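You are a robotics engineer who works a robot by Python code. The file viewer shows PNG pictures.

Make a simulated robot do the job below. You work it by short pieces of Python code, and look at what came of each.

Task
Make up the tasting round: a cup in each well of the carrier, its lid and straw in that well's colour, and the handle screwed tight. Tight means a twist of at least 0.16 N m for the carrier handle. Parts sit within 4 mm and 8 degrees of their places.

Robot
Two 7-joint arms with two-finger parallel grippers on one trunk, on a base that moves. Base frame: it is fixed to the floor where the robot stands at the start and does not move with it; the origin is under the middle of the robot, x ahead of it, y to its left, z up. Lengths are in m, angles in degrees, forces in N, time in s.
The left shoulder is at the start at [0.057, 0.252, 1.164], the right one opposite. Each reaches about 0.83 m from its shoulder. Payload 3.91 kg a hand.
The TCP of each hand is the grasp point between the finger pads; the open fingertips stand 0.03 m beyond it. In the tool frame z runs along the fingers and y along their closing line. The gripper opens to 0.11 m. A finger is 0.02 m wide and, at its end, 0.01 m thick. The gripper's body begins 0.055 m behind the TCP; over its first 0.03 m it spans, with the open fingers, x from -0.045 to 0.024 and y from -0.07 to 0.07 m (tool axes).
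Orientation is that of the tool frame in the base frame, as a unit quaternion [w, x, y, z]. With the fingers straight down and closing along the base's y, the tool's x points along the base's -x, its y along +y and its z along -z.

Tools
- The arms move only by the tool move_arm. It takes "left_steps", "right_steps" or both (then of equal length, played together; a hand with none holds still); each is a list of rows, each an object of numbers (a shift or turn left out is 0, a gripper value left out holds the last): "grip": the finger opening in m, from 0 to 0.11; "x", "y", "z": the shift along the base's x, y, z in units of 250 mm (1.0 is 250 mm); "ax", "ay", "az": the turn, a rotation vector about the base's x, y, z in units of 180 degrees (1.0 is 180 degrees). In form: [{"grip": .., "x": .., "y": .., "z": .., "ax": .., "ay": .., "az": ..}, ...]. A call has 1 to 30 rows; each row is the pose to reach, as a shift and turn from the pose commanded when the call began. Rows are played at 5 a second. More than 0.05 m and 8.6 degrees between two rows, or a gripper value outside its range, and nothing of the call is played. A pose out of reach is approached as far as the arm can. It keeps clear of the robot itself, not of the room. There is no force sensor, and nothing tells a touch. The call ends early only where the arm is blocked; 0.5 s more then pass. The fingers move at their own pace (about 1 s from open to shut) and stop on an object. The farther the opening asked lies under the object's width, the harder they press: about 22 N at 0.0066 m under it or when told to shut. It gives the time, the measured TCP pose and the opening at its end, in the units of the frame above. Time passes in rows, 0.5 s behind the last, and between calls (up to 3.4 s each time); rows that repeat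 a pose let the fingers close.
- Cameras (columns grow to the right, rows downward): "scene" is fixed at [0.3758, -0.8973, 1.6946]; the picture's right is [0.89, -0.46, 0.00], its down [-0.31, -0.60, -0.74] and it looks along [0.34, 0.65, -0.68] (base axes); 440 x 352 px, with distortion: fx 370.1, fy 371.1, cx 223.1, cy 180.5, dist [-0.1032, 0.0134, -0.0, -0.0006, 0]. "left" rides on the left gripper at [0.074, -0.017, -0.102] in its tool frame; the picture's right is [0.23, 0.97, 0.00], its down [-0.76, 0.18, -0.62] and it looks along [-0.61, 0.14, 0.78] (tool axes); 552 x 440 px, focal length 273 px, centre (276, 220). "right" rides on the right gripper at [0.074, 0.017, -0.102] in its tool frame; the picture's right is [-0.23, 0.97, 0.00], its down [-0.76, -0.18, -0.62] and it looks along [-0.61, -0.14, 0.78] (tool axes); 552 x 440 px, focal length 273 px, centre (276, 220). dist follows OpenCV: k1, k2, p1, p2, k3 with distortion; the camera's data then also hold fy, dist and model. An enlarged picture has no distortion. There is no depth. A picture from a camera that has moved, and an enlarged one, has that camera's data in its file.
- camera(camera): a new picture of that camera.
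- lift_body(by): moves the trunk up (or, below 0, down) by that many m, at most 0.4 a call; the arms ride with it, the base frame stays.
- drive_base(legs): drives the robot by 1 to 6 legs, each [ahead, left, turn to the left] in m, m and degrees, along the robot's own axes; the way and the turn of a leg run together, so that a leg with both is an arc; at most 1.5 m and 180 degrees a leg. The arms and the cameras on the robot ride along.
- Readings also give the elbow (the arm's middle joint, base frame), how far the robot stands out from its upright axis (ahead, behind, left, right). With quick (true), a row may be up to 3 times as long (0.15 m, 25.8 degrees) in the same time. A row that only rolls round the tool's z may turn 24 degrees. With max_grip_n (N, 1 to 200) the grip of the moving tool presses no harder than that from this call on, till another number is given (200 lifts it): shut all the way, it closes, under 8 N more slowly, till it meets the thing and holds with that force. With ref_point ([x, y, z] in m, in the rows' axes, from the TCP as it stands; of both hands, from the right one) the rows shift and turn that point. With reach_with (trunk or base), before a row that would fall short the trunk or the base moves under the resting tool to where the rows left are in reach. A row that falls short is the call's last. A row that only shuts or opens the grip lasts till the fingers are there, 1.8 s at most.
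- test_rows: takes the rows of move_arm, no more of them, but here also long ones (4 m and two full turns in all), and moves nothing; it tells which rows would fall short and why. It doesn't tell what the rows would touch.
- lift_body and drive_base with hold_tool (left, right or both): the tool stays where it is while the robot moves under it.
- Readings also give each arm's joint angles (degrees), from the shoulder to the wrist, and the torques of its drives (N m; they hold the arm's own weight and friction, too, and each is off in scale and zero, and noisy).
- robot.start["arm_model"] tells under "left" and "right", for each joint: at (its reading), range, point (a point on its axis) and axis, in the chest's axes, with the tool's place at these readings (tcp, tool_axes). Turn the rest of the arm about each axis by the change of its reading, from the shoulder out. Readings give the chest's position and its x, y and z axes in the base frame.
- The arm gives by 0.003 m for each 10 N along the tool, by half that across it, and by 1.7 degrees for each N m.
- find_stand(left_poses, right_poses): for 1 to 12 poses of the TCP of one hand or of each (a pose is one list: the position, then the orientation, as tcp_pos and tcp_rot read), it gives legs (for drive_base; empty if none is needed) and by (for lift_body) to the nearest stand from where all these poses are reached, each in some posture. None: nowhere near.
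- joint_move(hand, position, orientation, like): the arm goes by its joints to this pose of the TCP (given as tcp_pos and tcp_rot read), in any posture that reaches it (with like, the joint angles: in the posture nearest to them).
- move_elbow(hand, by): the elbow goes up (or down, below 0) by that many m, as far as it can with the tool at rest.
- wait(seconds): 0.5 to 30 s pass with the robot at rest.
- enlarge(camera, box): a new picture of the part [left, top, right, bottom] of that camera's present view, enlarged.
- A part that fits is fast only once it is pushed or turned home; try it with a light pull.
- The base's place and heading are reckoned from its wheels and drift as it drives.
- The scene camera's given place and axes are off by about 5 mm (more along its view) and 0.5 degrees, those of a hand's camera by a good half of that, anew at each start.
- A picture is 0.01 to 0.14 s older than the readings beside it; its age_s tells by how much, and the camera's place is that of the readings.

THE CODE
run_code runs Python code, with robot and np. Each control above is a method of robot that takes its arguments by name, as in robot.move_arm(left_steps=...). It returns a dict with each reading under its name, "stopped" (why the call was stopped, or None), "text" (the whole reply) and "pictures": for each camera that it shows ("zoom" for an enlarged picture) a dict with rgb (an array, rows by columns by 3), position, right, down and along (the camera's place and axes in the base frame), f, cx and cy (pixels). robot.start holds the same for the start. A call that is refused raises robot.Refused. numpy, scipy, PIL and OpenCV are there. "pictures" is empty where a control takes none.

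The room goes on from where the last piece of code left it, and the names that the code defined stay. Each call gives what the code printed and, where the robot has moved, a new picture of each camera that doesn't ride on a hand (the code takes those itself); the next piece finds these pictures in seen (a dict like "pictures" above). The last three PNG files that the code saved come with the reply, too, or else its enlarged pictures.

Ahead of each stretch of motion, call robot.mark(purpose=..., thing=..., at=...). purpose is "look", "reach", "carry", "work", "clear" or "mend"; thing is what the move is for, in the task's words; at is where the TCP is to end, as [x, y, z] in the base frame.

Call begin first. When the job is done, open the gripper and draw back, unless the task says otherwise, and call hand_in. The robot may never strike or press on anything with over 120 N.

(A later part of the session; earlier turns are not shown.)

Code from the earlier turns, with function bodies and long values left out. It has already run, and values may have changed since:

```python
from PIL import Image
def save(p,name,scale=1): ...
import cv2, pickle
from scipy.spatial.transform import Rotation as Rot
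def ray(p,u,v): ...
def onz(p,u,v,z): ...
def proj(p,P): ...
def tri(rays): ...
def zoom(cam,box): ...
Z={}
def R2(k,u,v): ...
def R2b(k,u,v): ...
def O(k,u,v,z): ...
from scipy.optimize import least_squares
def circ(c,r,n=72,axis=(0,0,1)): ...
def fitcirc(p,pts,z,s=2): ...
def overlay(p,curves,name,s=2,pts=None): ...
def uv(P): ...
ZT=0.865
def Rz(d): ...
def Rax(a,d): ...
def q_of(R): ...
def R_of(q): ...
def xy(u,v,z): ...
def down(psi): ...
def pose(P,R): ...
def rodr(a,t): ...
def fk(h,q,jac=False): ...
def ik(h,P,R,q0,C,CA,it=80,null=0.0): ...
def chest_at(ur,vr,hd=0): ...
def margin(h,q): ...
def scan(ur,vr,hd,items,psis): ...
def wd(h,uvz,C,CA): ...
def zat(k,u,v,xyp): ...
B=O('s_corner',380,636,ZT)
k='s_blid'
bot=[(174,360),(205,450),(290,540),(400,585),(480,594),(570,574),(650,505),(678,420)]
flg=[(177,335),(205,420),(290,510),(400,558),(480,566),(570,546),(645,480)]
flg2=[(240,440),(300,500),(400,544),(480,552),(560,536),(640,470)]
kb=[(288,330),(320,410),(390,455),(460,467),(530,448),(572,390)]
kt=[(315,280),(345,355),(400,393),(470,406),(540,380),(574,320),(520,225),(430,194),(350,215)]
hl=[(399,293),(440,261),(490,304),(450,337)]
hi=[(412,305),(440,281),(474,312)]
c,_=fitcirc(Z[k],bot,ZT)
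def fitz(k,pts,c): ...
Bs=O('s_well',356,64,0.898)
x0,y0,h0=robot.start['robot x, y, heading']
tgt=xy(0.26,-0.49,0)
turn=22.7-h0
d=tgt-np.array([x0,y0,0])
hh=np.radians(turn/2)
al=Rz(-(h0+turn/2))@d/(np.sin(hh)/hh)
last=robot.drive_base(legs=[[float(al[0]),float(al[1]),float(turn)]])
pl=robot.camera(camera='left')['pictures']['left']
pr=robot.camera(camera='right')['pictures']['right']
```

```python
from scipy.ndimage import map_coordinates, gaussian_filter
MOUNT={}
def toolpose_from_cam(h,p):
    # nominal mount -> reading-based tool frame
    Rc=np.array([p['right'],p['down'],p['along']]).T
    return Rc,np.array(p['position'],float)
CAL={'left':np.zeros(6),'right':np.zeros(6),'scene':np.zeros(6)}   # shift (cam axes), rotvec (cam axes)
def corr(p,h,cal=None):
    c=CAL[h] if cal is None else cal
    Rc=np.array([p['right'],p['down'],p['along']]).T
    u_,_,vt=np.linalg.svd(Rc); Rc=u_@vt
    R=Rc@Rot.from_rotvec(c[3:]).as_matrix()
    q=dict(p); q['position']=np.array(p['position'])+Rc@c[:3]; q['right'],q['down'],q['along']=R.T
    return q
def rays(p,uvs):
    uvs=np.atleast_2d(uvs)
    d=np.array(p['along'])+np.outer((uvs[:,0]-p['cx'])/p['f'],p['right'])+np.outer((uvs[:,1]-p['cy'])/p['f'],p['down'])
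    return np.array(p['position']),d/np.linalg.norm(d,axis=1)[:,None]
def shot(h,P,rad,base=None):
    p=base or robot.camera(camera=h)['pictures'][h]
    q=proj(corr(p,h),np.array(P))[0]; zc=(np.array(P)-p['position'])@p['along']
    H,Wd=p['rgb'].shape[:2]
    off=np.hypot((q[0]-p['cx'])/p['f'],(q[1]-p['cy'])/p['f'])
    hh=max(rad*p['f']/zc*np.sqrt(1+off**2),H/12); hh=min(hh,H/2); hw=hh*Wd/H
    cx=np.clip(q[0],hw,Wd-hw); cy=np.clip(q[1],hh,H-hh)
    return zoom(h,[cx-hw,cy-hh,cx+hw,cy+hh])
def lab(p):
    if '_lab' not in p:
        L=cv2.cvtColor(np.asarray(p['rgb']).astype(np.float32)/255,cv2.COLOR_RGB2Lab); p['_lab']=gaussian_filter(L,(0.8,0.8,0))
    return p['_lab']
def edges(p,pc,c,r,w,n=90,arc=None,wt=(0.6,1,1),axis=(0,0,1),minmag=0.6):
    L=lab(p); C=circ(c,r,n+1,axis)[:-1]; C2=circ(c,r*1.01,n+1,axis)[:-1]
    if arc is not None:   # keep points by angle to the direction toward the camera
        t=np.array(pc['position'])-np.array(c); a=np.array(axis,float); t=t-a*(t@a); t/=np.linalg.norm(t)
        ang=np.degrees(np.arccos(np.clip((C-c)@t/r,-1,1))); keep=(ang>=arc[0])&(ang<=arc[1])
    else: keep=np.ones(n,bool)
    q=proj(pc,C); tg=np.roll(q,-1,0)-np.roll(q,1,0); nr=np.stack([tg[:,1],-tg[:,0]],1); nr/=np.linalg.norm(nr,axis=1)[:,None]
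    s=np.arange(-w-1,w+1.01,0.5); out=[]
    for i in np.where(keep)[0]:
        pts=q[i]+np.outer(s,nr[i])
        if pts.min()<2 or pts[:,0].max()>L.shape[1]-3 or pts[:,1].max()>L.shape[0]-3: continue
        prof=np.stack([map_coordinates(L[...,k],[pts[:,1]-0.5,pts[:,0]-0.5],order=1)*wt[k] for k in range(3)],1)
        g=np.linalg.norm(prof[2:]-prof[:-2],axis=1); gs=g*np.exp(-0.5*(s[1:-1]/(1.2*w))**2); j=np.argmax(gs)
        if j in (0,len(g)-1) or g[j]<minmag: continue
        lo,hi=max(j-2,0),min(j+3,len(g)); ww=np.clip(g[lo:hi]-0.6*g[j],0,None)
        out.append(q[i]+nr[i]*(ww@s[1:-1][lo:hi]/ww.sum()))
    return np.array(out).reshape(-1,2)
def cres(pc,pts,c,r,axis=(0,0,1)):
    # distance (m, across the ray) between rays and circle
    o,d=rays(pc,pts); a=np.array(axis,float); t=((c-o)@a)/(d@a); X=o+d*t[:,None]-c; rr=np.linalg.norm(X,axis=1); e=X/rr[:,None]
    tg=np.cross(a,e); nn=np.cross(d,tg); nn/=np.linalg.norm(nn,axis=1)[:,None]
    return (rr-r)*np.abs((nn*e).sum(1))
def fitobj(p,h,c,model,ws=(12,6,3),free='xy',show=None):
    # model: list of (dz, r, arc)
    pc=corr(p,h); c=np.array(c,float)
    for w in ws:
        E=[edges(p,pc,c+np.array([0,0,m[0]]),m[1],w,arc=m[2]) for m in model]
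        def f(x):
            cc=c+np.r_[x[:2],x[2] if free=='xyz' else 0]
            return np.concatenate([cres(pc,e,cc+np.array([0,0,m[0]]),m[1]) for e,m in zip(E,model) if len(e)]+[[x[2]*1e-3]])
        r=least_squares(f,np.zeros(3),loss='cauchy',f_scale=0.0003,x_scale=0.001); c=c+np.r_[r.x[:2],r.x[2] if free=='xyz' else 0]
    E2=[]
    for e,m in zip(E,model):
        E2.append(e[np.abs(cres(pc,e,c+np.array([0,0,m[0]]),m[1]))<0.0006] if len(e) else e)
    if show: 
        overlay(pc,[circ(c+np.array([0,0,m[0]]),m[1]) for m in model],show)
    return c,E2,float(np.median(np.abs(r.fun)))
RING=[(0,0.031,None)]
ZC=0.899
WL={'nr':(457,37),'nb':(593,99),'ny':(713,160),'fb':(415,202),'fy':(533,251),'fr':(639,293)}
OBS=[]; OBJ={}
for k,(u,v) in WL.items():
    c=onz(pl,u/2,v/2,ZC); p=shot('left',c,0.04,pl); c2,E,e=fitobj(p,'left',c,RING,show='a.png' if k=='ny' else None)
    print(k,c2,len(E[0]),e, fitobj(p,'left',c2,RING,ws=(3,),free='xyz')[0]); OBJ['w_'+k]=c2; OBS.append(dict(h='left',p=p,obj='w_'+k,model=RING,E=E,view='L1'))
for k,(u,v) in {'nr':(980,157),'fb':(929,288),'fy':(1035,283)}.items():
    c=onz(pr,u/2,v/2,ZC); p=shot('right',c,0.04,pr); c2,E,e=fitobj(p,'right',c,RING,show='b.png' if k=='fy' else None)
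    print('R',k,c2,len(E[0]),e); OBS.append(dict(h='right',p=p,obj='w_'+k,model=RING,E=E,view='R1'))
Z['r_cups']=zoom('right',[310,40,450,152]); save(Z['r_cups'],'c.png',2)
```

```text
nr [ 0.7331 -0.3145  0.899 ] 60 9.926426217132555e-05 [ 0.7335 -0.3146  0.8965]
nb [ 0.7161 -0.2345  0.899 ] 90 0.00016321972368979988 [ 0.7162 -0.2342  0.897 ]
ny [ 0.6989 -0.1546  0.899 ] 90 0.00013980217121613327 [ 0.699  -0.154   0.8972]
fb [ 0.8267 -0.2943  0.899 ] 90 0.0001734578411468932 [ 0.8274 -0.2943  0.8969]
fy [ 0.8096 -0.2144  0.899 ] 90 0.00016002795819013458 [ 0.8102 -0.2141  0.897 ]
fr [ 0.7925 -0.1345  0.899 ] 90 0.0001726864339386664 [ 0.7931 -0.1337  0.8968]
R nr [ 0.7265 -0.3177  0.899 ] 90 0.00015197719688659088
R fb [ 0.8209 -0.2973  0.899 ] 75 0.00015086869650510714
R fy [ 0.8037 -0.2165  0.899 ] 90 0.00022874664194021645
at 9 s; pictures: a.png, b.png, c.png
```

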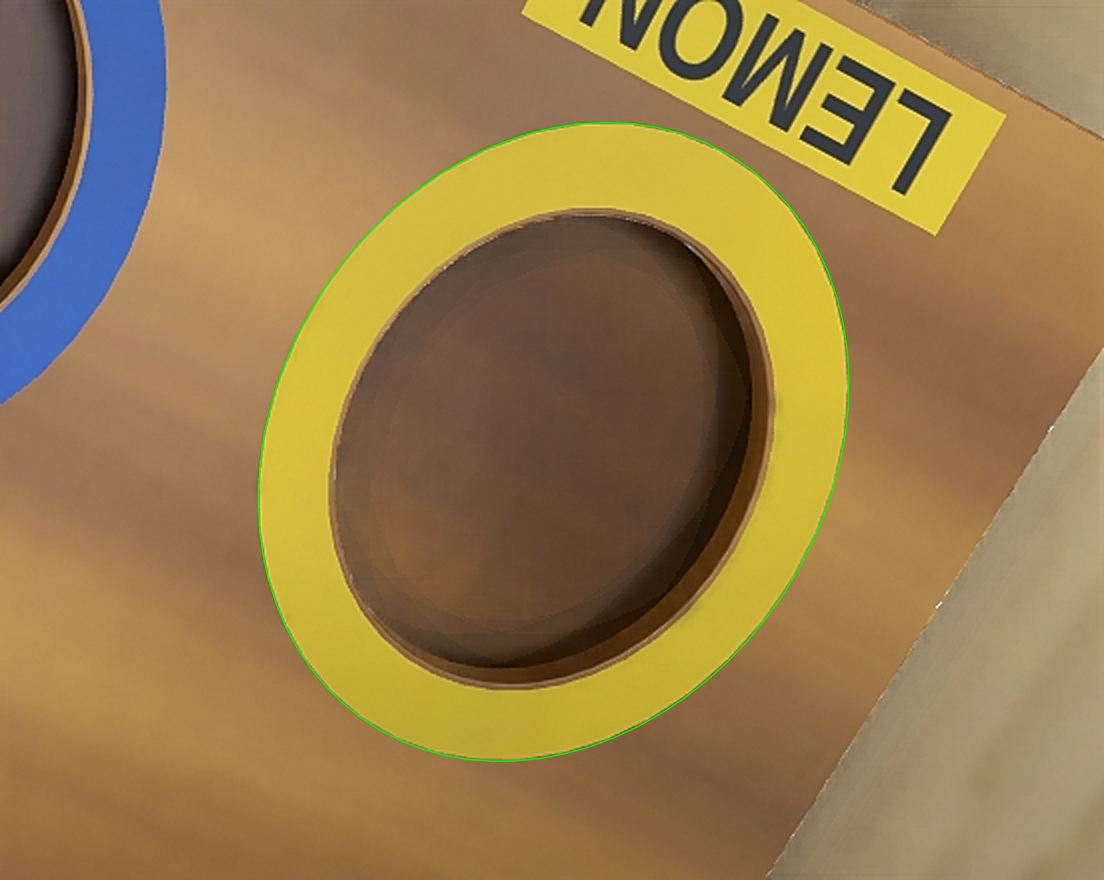

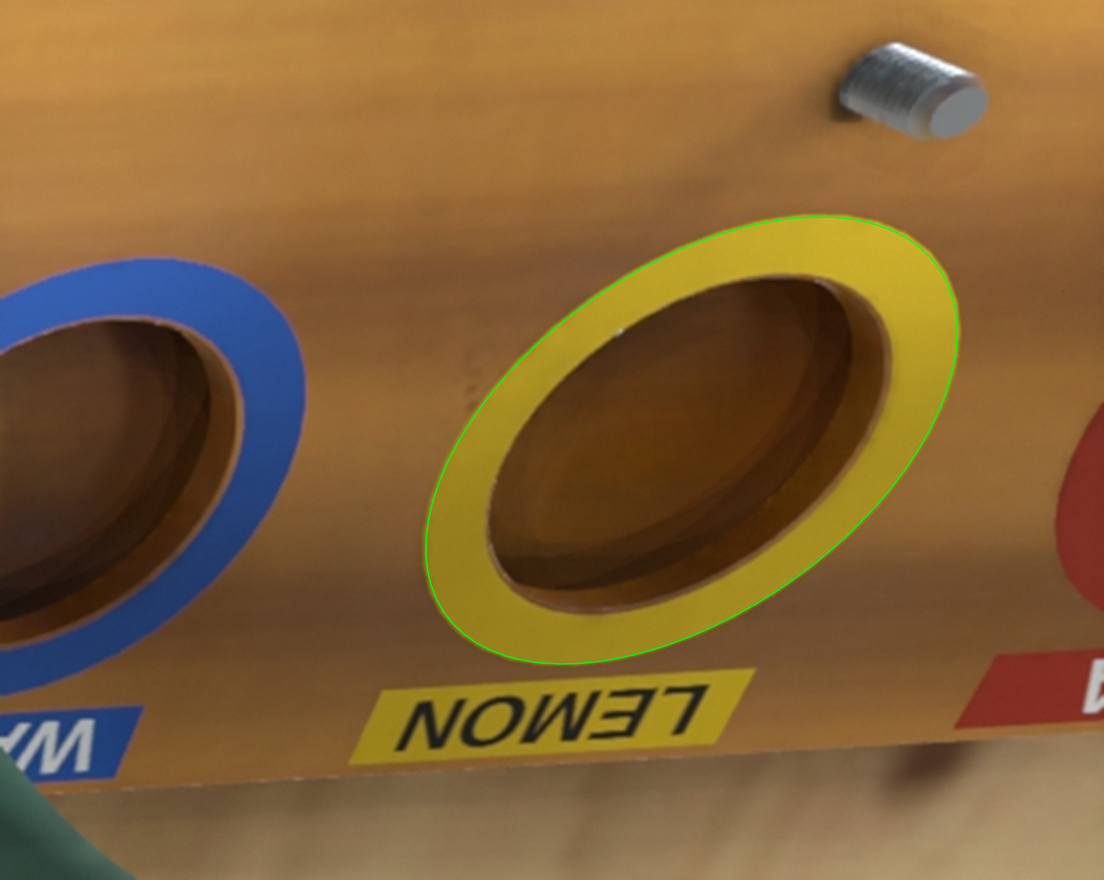

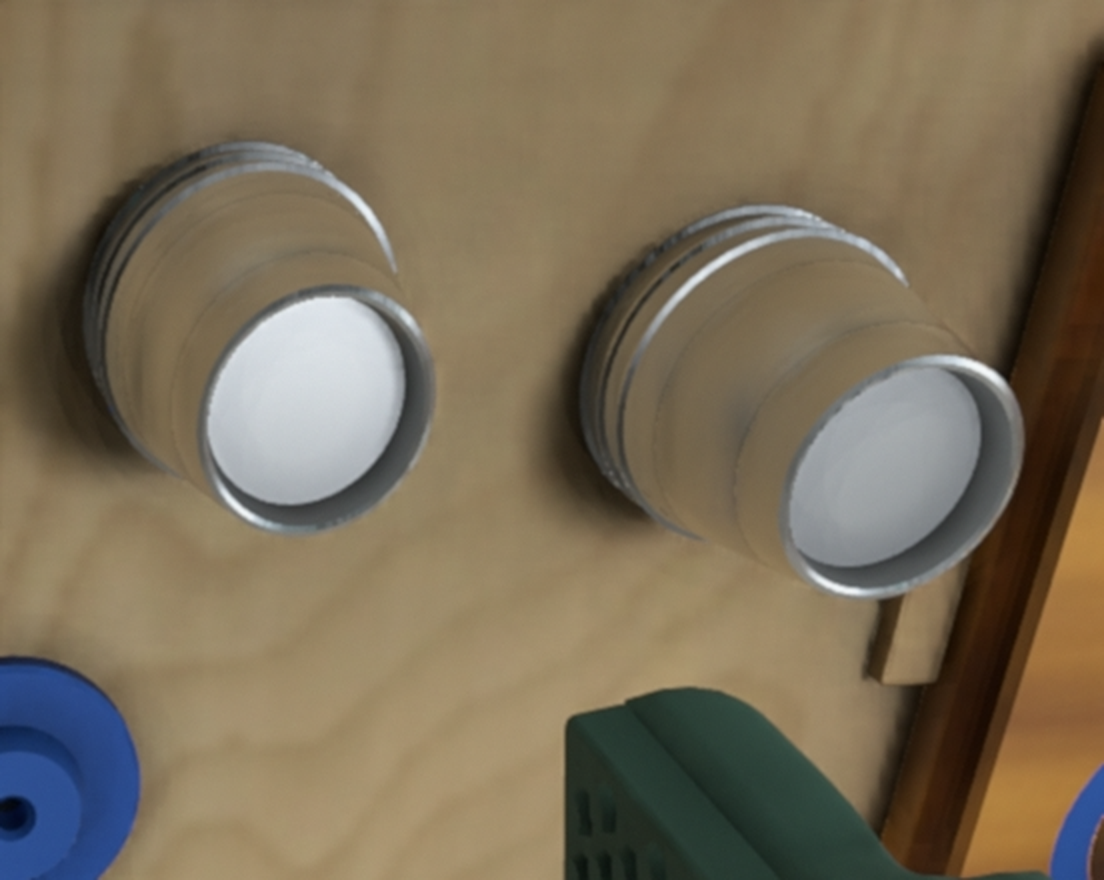

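```python
Z['Lf1']=zoom('left',[105,130,205,210]); Z['Lf2']=zoom('left',[345,175,445,255])
Z['Rf1']=zoom('right',[107,170,207,250]); Z['Rf2']=zoom('right',[360,115,460,195])
def pair(a,b,name,s=2):
    A=[cv2.resize(np.clip(np.asarray(Z[k]['rgb']).astype(np.float32)*1.5,0,255).astype(np.uint8),None,fx=s,fy=s,interpolation=cv2.INTER_CUBIC) for k in (a,b)]
    Image.fromarray(np.vstack(A)).save(name)
for k,n in [('Lf1','a.png'),('Lf2','b.png'),('Rf1','c.png')]: save(Z[k],n,2)
```

```text
at 9 s; pictures: a.png, b.png, c.png
```

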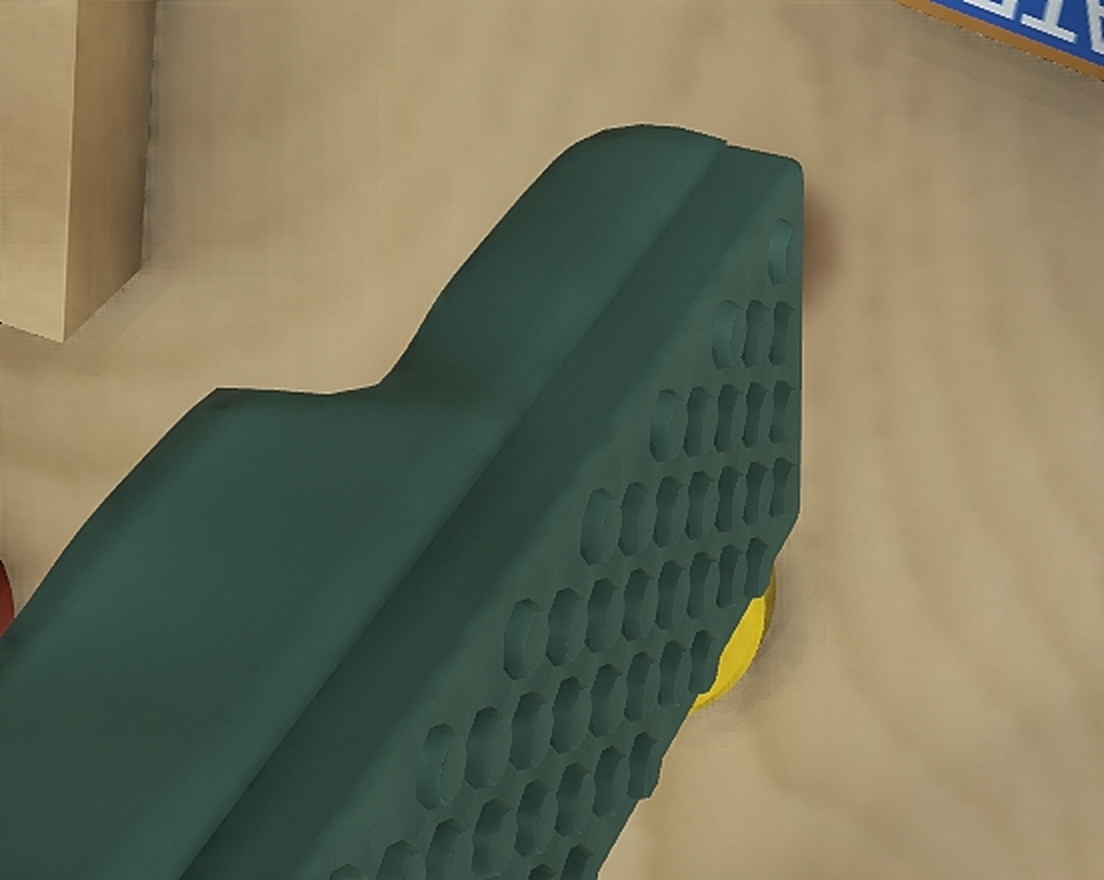

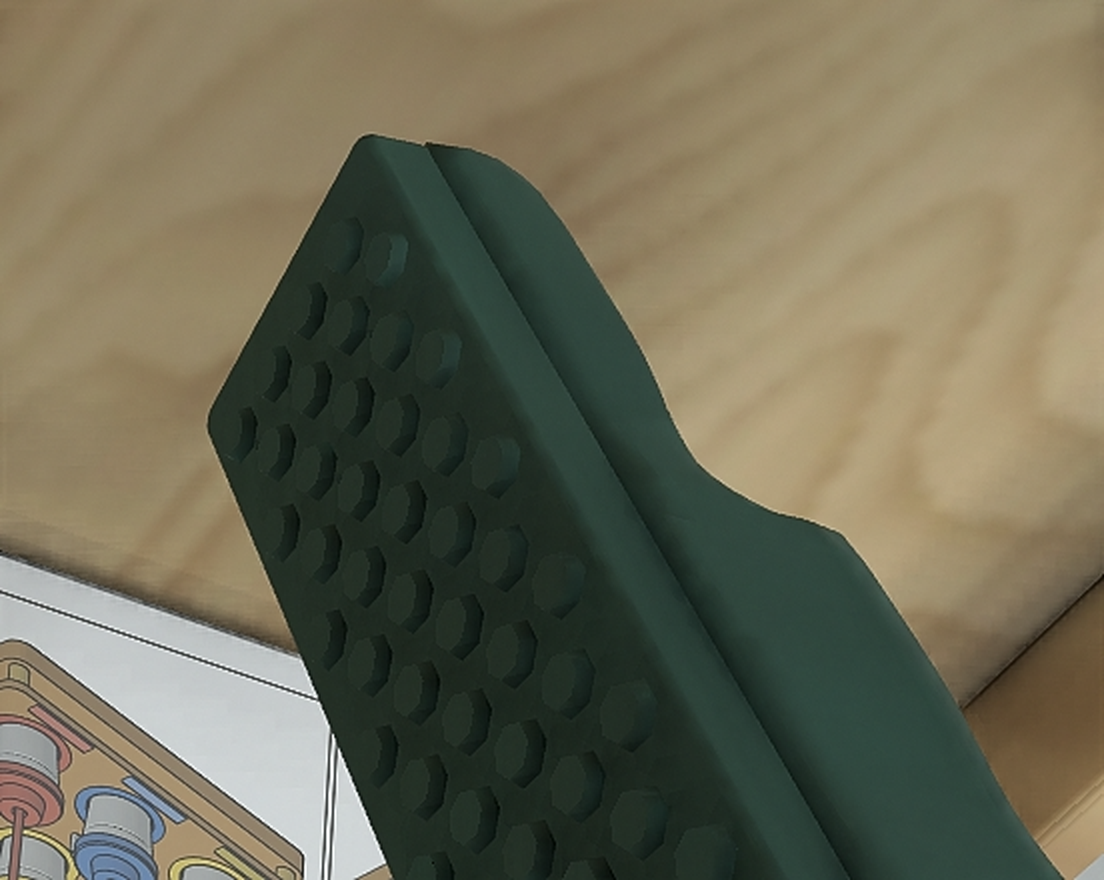

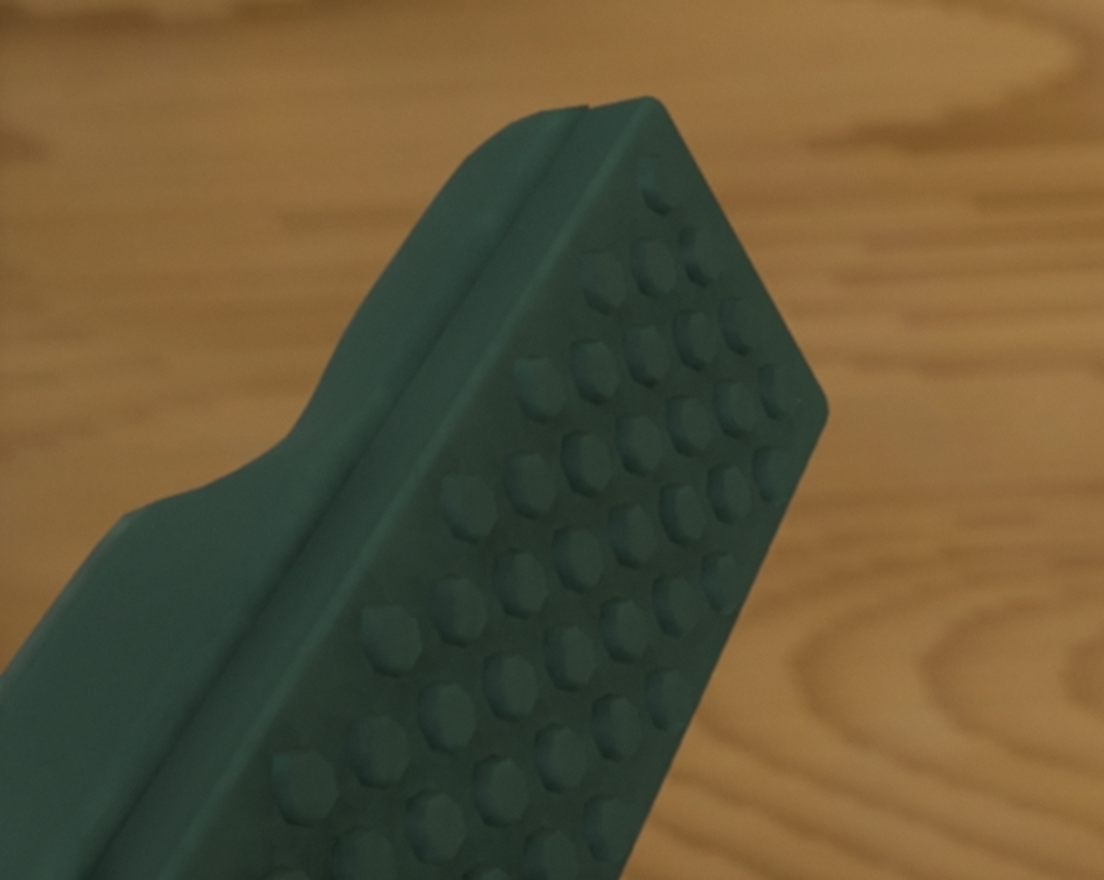

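```python
save(Z['Rf2'],'a.png',2)
SC={'left':[(103,272),(199,285),(399,314),(470,324)],'right':[(48.5,327),(130,316),(367,282),(484,265)]}
ims=[]
for h in SC:
    row=[]
    for i,(u,v) in enumerate(SC[h]):
        p=zoom(h,[u-46,v-37,u+46,v+37]); Z[f'{h}_sc{i}']=p
        row.append(np.clip(np.asarray(p['rgb'])[100:340,140:412].astype(float)*2.2,0,255).astype(np.uint8))
    ims.append(np.hstack(row))
Image.fromarray(np.vstack(ims)).save('b.png')
```

```text
at 9 s; pictures: a.png, b.png
```

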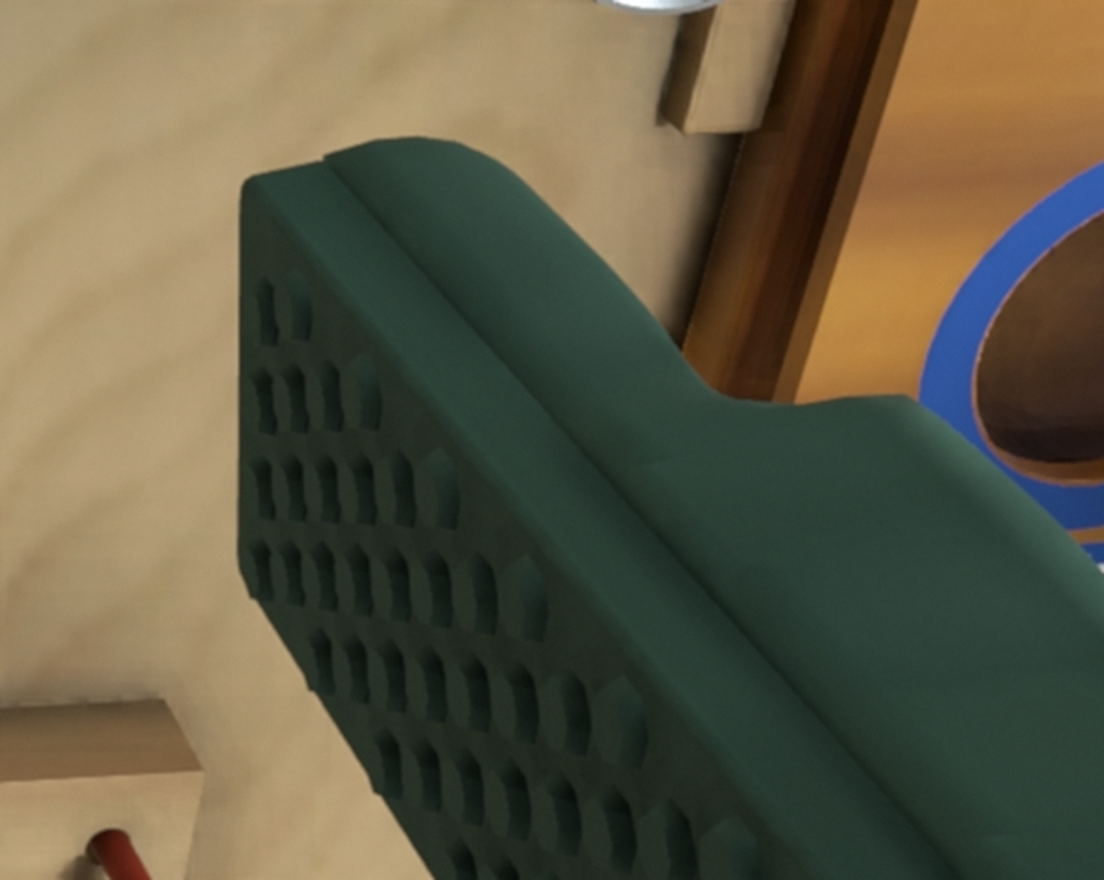

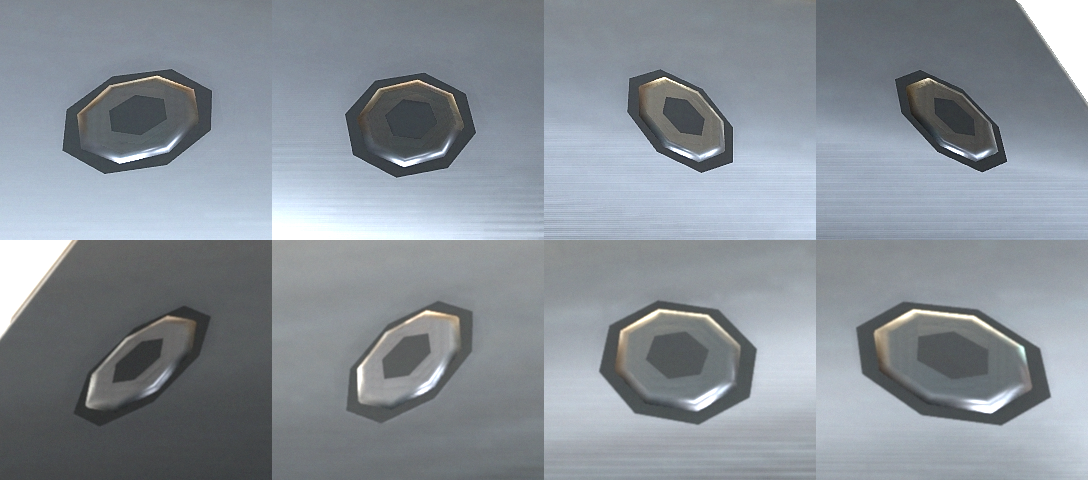

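```python
def mount(rd,h,p):
    Rt=R_of(rd[h+'_tcp_rot']); Rc=np.array([p['right'],p['down'],p['along']]).T
    return Rt.T@(np.array(p['position'])-np.array(rd[h+'_tcp_pos'])), Rt.T@Rc
print(last['left_tcp_rot'],last['left_tcp_pos'],repr(pl['position']),pl['right'].tolist())
for rd,h,p in [(robot.start,'left',Z['l0']),(last,'left',pl),(robot.start,'right',Z['r0']),(last,'right',pr)]:
    t,Rm=mount(rd,h,p); print(h,t,Rm.T.ravel())
r=robot.camera(camera='left'); print(r.keys()); print(r['text'])
for k in ['Lf1','Lf2','left_sc0']: print(Z[k]['position'],Z[k]['along'],Z[k]['f'],Z[k]['cx'],Z[k]['cy'])
```

```text
[0.001, -0.186, 0.983, -0.001] [0.7557, -0.2378, 1.1669] array([ 0.6928, -0.2803,  1.2694]) [-0.5706, 0.8212, 0.0008]
left [ 0.073  -0.0165 -0.1019] [ 0.2294  0.9733 -0.0017 -0.761   0.1783 -0.6238 -0.6068  0.1446  0.7816]
left [ 0.0739 -0.0168 -0.1026] [ 0.2311  0.9729 -0.0034 -0.7615  0.1787 -0.623  -0.6056  0.1466  0.7821]
right [ 0.0727  0.0178 -0.1025] [-0.2277  0.9738  0.0005 -0.7628 -0.1781 -0.6216 -0.6052 -0.1419  0.7833]
right [ 0.073   0.0161 -0.1025] [-0.2263  0.9741 -0.0015 -0.7612 -0.1777 -0.6236 -0.6077 -0.1399  0.7817]
dict_keys(['stopped', 'text', 'taken', 'pictures'])
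taken
[ 0.6928 -0.2803  1.2694] [ 0.512   0.3565 -0.7815] 1499.8 941.5 495.0
[ 0.6928 -0.2803  1.2694] [ 0.512   0.3565 -0.7815] 1499.8 -378.5 247.5
[ 0.6928 -0.2803  1.2694] [ 0.512   0.3565 -0.7815] 1621.4 1304.6 -89.2
at 9 s; pictures: none, as the robot has not moved
```

```python
def nominal(h):
    s=1 if h=='left' else -1
    al=np.array([-0.6066,s*0.142,0.7822]); al/=np.linalg.norm(al); rt=np.array([s*0.142,0.6066,0]); rt/=np.linalg.norm(rt)
    return np.array([0.0735,-s*0.0172,-0.1022]),np.array([rt,np.cross(al,rt),al]).T
def intool(p,h,cal=None):
    t,Rm=nominal(h); q=dict(p); q['position']=t; q['right'],q['down'],q['along']=Rm.T; return corr(q,h,cal)
GF=[]  # (hand, picture, uv, feature, ysign)
for h,k,s,pts in [('left','Lf1',-1,[(804,162),(799,520),(726,141),(217,388)]),('left','Lf2',1,[(365,131),(205,424),(427,142),(842,533)]),
                  ('right','Rf1',-1,[(658,94),(832,410),(588,105),(128,514)]),('right','Rf2',1,[(241,180),(238,564),(324,156),(908,395)])]:
    for i,q in enumerate(pts): GF.append((h,Z[k],np.array(q)/2+0.25,i,s))
for h,pts in [('left',[(278,217),(278,219),(280,216),(278,217)]),('right',[(278,220),(275,217),(273,214),(276,214)])]:
    for i,q in enumerate(pts): GF.append((h,Z[f'{h}_sc{i}'],np.array(q)+0.5,4 if i in(0,3) else 5,-1 if i<2 else 1))
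def gfeat(g):
    return [np.array([g[0],g[1],g[2]]),np.array([-g[0],g[1],g[2]]),g[3:6],g[6:9],np.array([g[9],g[11],g[10]]),np.array([g[9],g[12],g[10]])]
for i in range(6):
    rs=[]
    for h,p,q,j,s in GF:
        if j==i:
            o,d=ray(intool(p,h),*q); M=np.array([1,s,1]); rs.append((o*M,d*M))
    print(i,tri(rs)[0],np.round(tri(rs)[1],4))
```

```text
0 [0.0181 0.0496 0.0138] [0.0028 0.0028 0.0024 0.0034]
1 [0.0003 0.05   0.0148] [0.0026 0.0026 0.0019 0.0034]
2 [0.0184 0.0526 0.0135] [0.0028 0.003  0.0024 0.0035]
3 [ 0.0186  0.0616 -0.0128] [0.0027 0.0031 0.0022 0.0037]
4 [ 0.0306  0.0406 -0.0701] [0.0021 0.0035 0.0023 0.0033]
5 [ 0.0293  0.023  -0.0692] [0.0012 0.0023 0.002  0.0015]
at 9 s; pictures: none, as the robot has not moved
```

```python
G0=np.array([0.0105,0.055,0.030, 0.0105,0.058,0.030, 0.0105,0.068,0.0, 0.024,-0.065,0.045,0.025])
GSIG=np.array([0.001,0.0005,0.0005]+[0.02]*10)
def viewcorr(pc,dv):
    R=Rot.from_rotvec(dv[3:]).as_matrix(); q=dict(pc); q['position']=pc['position']+dv[:3]
    for k in('right','down','along'): q[k]=R@pc[k]
    return q
ZGROUP=lambda o: 'w' if o.startswith('w_') else ('lidT' if o.startswith('lid_') else o)
def bundle(verbose=True,sub=3):
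    global G
    views=sorted({o['view'] for o in OBS}); objs=sorted({o['obj'] for o in OBS}); zg=sorted({ZGROUP(o) for o in objs})
    z0={g:np.mean([OBJ[o][2] for o in objs if ZGROUP(o)==g]) for g in zg}
    n0=12+13; iv={v:n0+6*i for i,v in enumerate(views)}; n1=n0+6*len(views); io={o:n1+2*i for i,o in enumerate(objs)}; n2=n1+2*len(objs); iz={g:n2+i for i,g in enumerate(zg)}; n3=n2+len(zg)
    rk=sorted({(o['obj'].split('_')[0],j) for o in OBS for j in range(len(o['model']))}); ir={k:n3+i for i,k in enumerate(rk)}; N=n3+len(rk)
    x0=np.zeros(N); x0[:6]=CAL['left']; x0[6:12]=CAL['right']; x0[12:25]=G
    for o in objs: x0[io[o]:io[o]+2]=OBJ[o][:2]
    for g in zg: x0[iz[g]]=z0[g]
    def f(x,parts=False):
        cal={'left':x[:6],'right':x[6:12]}; F=gfeat(x[12:25]); r1=[]
        for h,p,q,j,s in GF:
            r1.append((proj(intool(p,h,cal[h]),F[j]*[1,s,1])[0]-q)/(2.0 if j<4 else 1.5))
        r2=[]
        for o in OBS:
            pc=viewcorr(corr(o['p'],o['h'],cal[o['h']]),x[iv[o['view']]:iv[o['view']]+6]); c=np.r_[x[io[o['obj']]:io[o['obj']]+2],x[iz[ZGROUP(o['obj'])]]]
            for j,(e,m) in enumerate(zip(o['E'],o['model'])):
                if len(e): r2.append(cres(pc,e[::sub],c+[0,0,m[0]],m[1]+x[ir[(o['obj'].split('_')[0],j)]])/0.0003)
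        pri=[x[0:3]/0.0025,x[3:6]/0.005,x[6:9]/0.0025,x[9:12]/0.005,(x[12:25]-G0)/GSIG,x[n3:]/0.0005]+[x[iv[v]:iv[v]+6]/np.array([0.0003]*3+[0.001]*3) for v in views]
        if parts: return np.concatenate(r1),np.concatenate(r2),pri
        return np.concatenate(r1+r2+pri)
    r=least_squares(f,x0,x_scale=0.001,loss='soft_l1',f_scale=2.0,max_nfev=30); x=r.x
    sd=np.sqrt(np.diag(np.linalg.pinv(r.jac.T@r.jac)))
    CAL['left']=x[:6].copy(); CAL['right']=x[6:12].copy(); G=x[12:25].copy()
    for o in objs: OBJ[o]=np.r_[x[io[o]:io[o]+2],x[iz[ZGROUP(o)]]]
    if verbose:
        a,b,pri=f(x,True); print('grip rms',np.sqrt((a**2).mean()).round(2),'edge rms mm',(np.sqrt((b**2).mean())*0.3).round(3))
        for h,i in(('left',0),('right',6)): print(h,(x[i:i+3]*1e3).round(2),np.degrees(x[i+3:i+6]).round(2),'sd',(sd[i:i+3]*1e3).round(2),np.degrees(sd[i+3:i+6]).round(2))
        print('G',(G*1e3).round(1)); print('dr',{k:round(x[ir[k]]*1e3,2) for k in rk})
        for o in objs: print(o,OBJ[o],'sd',(np.r_[sd[io[o]:io[o]+2],sd[iz[ZGROUP(o)]]]*1e3).round(2))
        print('view corr max',{v:np.abs(p_).max().round(1) for v,p_ in zip(views,pri[6:])})
    return f(x,True)
G=G0.copy()
a,b,pri=bundle(); print(a.reshape(-1,2).round(1).T)
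```

```text
grip rms 0.44 edge rms mm 0.048
left [-1.5  -1.85 -2.14] [ 0.08 -0.08  0.05] sd [0.17 0.45 1.31] [0.11 0.06 0.04]
right [1.88 1.2  8.18] [-0.03 -0.04  0.09] sd [0.15 0.43 1.23] [0.1  0.05 0.04]
G [  9.6  55.3  29.9   9.9  58.7  29.8   9.7  69.1   0.9  23.3 -63.5  45.3  24.9]
dr {('w', 0): np.float64(-0.08)}
w_fb [ 0.8257 -0.2978  0.8981] sd [0.97 0.66 1.71]
w_fr [ 0.7915 -0.1376  0.8981] sd [0.92 0.99 1.71]
w_fy [ 0.8086 -0.2177  0.8981] sd [0.95 0.8  1.71]
w_nb [ 0.7148 -0.2377  0.8981] sd [0.81 0.73 1.71]
w_nr [ 0.732  -0.3179  0.8981] sd [0.82 0.6  1.71]
w_ny [ 0.6977 -0.1576  0.8981] sd [0.8  0.9  1.71]
view corr max {'L1': np.float64(0.5), 'R1': np.float64(0.5)}
[[-0.3  0.2  0.  -0.4 -0.4  0.3  0.2 -0.2 -0.2  0.   0.1 -0.2 -0.2  0.   0.  -0.3  0.2  0.2 -0.5  0.4  0.2 -0.2  0.4 -0.1]
 [-0.  -0.7  0.1  0.2  0.2 -0.6 -0.1 -0.1  0.  -0.2  0.   0.2 -0.3  2.1 -0.1 -0.3 -0.8  0.5  0.5  0.1  0.4 -0.8  0.1  0. ]]
at 9 s; pictures: none, as the robot has not moved
```

```python
import inspect
src_prior=None
LID=[(0.0,0.029,(0,70)),(0.0045,0.029,(110,180)),(0.016,0.0147,None),(0.016,0.0052,None)]
ZT=0.863
def addobs(h,name,c,model,view,base,rad,show=None,ws=(12,6,3),free='xy'):
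    p=shot(h,np.array(c)+[0,0,model[-1][0]/2],rad,base); c2,E,e=fitobj(p,h,c,model,ws=ws,show=show,free=free)
    print(h,name,c2,[len(x) for x in E],round(e*1e3,2)); 
    OBS.append(dict(h=h,p=p,obj=name,model=model,E=E,view=view)); OBJ.setdefault(name,c2); return c2
def tiles(names,out,w=552,cols=3):
    ims=[np.asarray(Image.open(n).resize((w,int(w*440/552)),Image.LANCZOS)) for n in names]
    while len(ims)%cols: ims.append(ims[0]*0)
    Image.fromarray(np.vstack([np.hstack(ims[i:i+cols]) for i in range(0,len(ims),cols)])).save(out)
import os; os.makedirs('/tmp/t',exist_ok=True); T=lambda i:f'/tmp/t/{i}.png'
i=0
for h,base,view,L in [('left',pl,'L1',{'yL':(908,188),'bL':(945,353),'r1':(168,371),'r2':(55,361)}),('right',pr,'R1',{'bR':(622,288),'yR':(806,437),'r1':(690,478),'r2':(613,499)})]:
    for k,(u,v) in L.items():
        c=onz(corr(base,h),u/2,v/2,ZT+0.016)-[0,0,0.016]; addobs(h,'lid_'+k,c,LID,view,base,0.036,T(i),ws=(8,4,3)); i+=1
tiles([T(j) for j in range(i)],'a.png',w=400,cols=4)
CUPS=[(0.0,0.0268,(0,60)),(0.0815,0.019,None)]
for k,(u,v) in {'1':(850,200),'2':(699,183)}.items():
    c=onz(corr(pr,'right'),u/2,v/2,ZT+0.0815)-[0,0,0.0815]; p=shot('right',c+[0,0,0.045],0.045,pr); Z['r_st'+k]=p
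    print(c); overlay(corr(p,'right'),[circ(c+[0,0,m[0]],m[1]) for m in CUPS]+[circ(c+[0,0,0.021],0.0268)],'b.png' if k=='1' else 'c.png')
```

```text
left lid_yL [ 0.6341 -0.0318  0.863 ] [35, 35, 90, 86] 0.13
left lid_bL [0.6911 0.1068 0.863 ] [35, 35, 87, 81] 0.12
left lid_r1 [ 1.0709 -0.4118  0.863 ] [28, 28, 78, 90] 0.12
left lid_r2 [ 1.1135 -0.4887  0.863 ] [33, 35, 73, 90] 0.13
right lid_bR [ 0.8663 -0.536   0.863 ] [31, 35, 90, 84] 0.17
right lid_yR [ 0.9929 -0.3182  0.863 ] [5, 3, 45, 39] 0.29
right lid_r1 [ 1.0639 -0.4185  0.863 ] [6, 8, 37, 58] 0.36
right lid_r2 [ 1.1049 -0.4935  0.863 ] [6, 8, 33, 39] 0.38
[ 0.7616 -0.4186  0.863 ]
[ 0.7656 -0.517   0.863 ]
at 9 s; pictures: a.png, b.png, c.png
```

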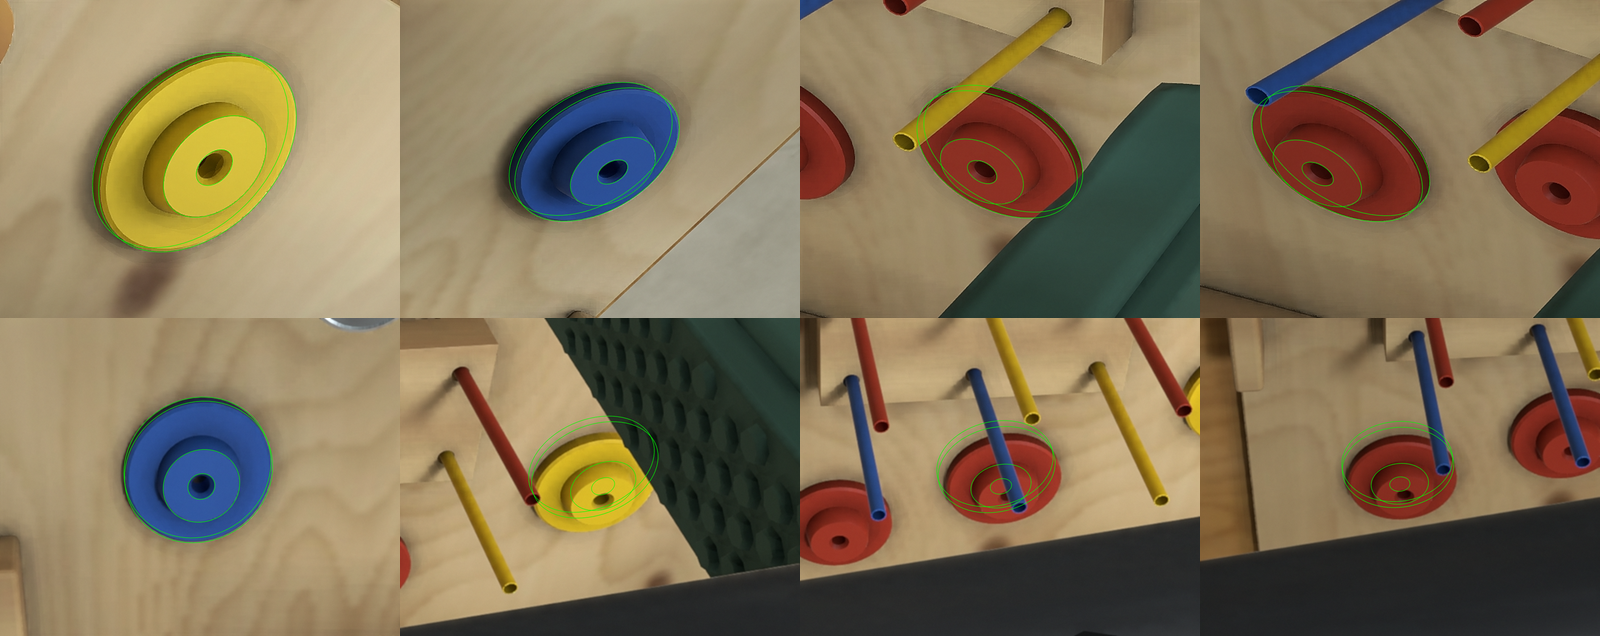

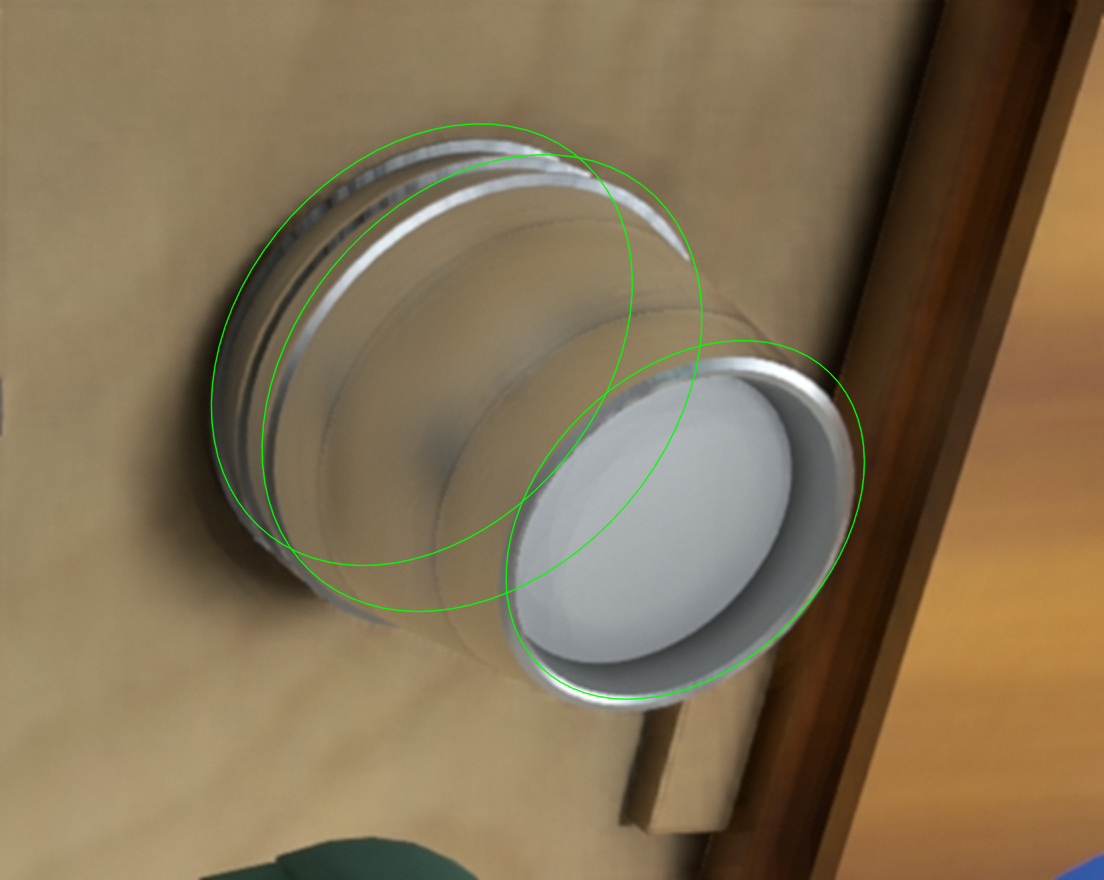

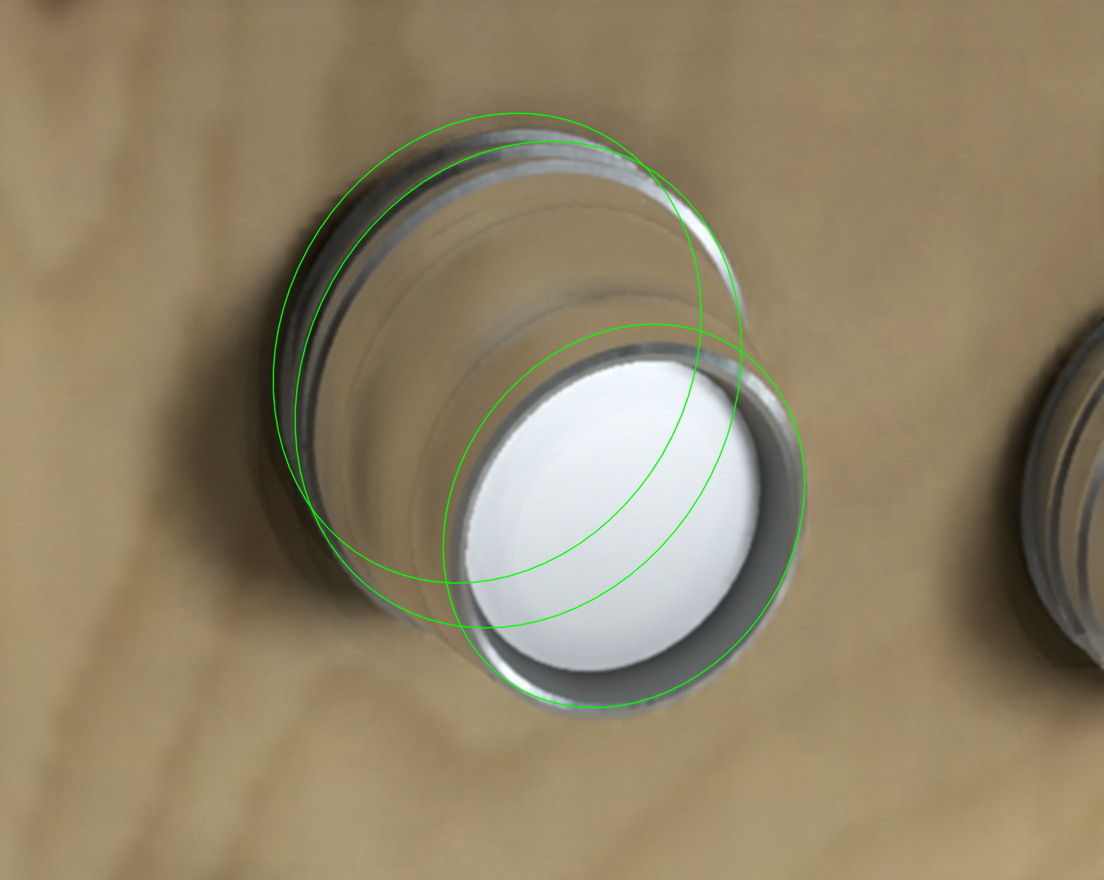

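```python
def refit(o,c,ws,show=None):
    c2,E,e=fitobj(o['p'],o['h'],c,o['model'],ws=ws,show=show); o['E']=E; print(o['obj'],c2,[len(x) for x in E],round(e*1e3,2)); return c2
OBJ['lid_yR']=refit(OBS[-3],OBJ['lid_yR']+[0.011,0.002,0],(10,6,3),T(0))
refit(OBS[-2],OBJ['lid_r1'],(8,4,3),T(1)); refit(OBS[-1],OBJ['lid_r2'],(8,4,3),T(2))
CUPS=[(0.0005,0.0268,(0,50)),(0.0815,0.0186,(100,180))]
for k,c in {'1':[0.7635,-0.419,ZT],'2':[0.7675,-0.5165,ZT]}.items():
    c2,E,e=fitobj(Z['r_st'+k],'right',c,CUPS,ws=(5,3),show=T(2+int(k))); print(c2,[len(x) for x in E],e); OBJ['st_'+k]=c2
tiles([T(j) for j in range(5)],'a.png',w=552,cols=3)
_=bundle()
```

```text
lid_yR [ 1.0017 -0.3141  0.863 ] [29, 31, 75, 89] 0.14
lid_r1 [ 1.0712 -0.4122  0.863 ] [32, 35, 56, 51] 0.2
lid_r2 [ 1.1137 -0.489   0.863 ] [32, 35, 61, 90] 0.19
[ 0.7632 -0.4182  0.863 ] [25, 40] 8.841012270721753e-05
[ 0.7672 -0.5157  0.863 ] [25, 40] 4.304381747081348e-05
grip rms 0.44 edge rms mm 0.13
left [-1.59 -1.57 -2.42] [ 0.18 -0.05  0.06] sd [0.15 0.41 1.36] [0.09 0.05 0.04]
right [1.94 1.43 7.92] [ 0.04 -0.05  0.07] sd [0.15 0.41 1.27] [0.08 0.05 0.03]
G [  9.6  55.4  29.9   9.9  58.9  29.8   9.7  69.3   0.9  23.2 -63.7  45.5  25. ]
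dr {('lid', 0): np.float64(0.05), ('lid', 1): np.float64(-0.19), ('lid', 2): np.float64(-0.2), ('lid', 3): np.float64(-0.16), ('w', 0): np.float64(-0.13)}
lid_bL [0.6906 0.1058 0.8632] sd [0.83 1.48 1.77]
lid_bR [ 0.8655 -0.5359  0.8632] sd [0.93 0.4  1.77]
lid_r1 [ 1.0701 -0.4121  0.8632] sd [1.36 0.55 1.77]
lid_r2 [ 1.1127 -0.4889  0.8632] sd [1.45 0.52 1.77]
lid_yL [ 0.6338 -0.0325  0.8632] sd [0.75 1.08 1.77]
lid_yR [ 1.0005 -0.314   0.8632] sd [1.2  0.67 1.77]
w_fb [ 0.8249 -0.2983  0.8986] sd [0.87 0.58 1.7 ]
w_fr [ 0.7907 -0.1383  0.8986] sd [0.85 0.86 1.7 ]
w_fy [ 0.8078 -0.2183  0.8986] sd [0.85 0.7  1.7 ]
w_nb [ 0.7142 -0.2382  0.8986] sd [0.74 0.65 1.7 ]
w_nr [ 0.7313 -0.3183  0.8986] sd [0.75 0.53 1.7 ]
w_ny [ 0.6971 -0.1582  0.8986] sd [0.73 0.79 1.7 ]
view corr max {'L1': np.float64(0.9), 'R1': np.float64(0.9)}
at 9 s; pictures: 3.png, 4.png, a.png
```

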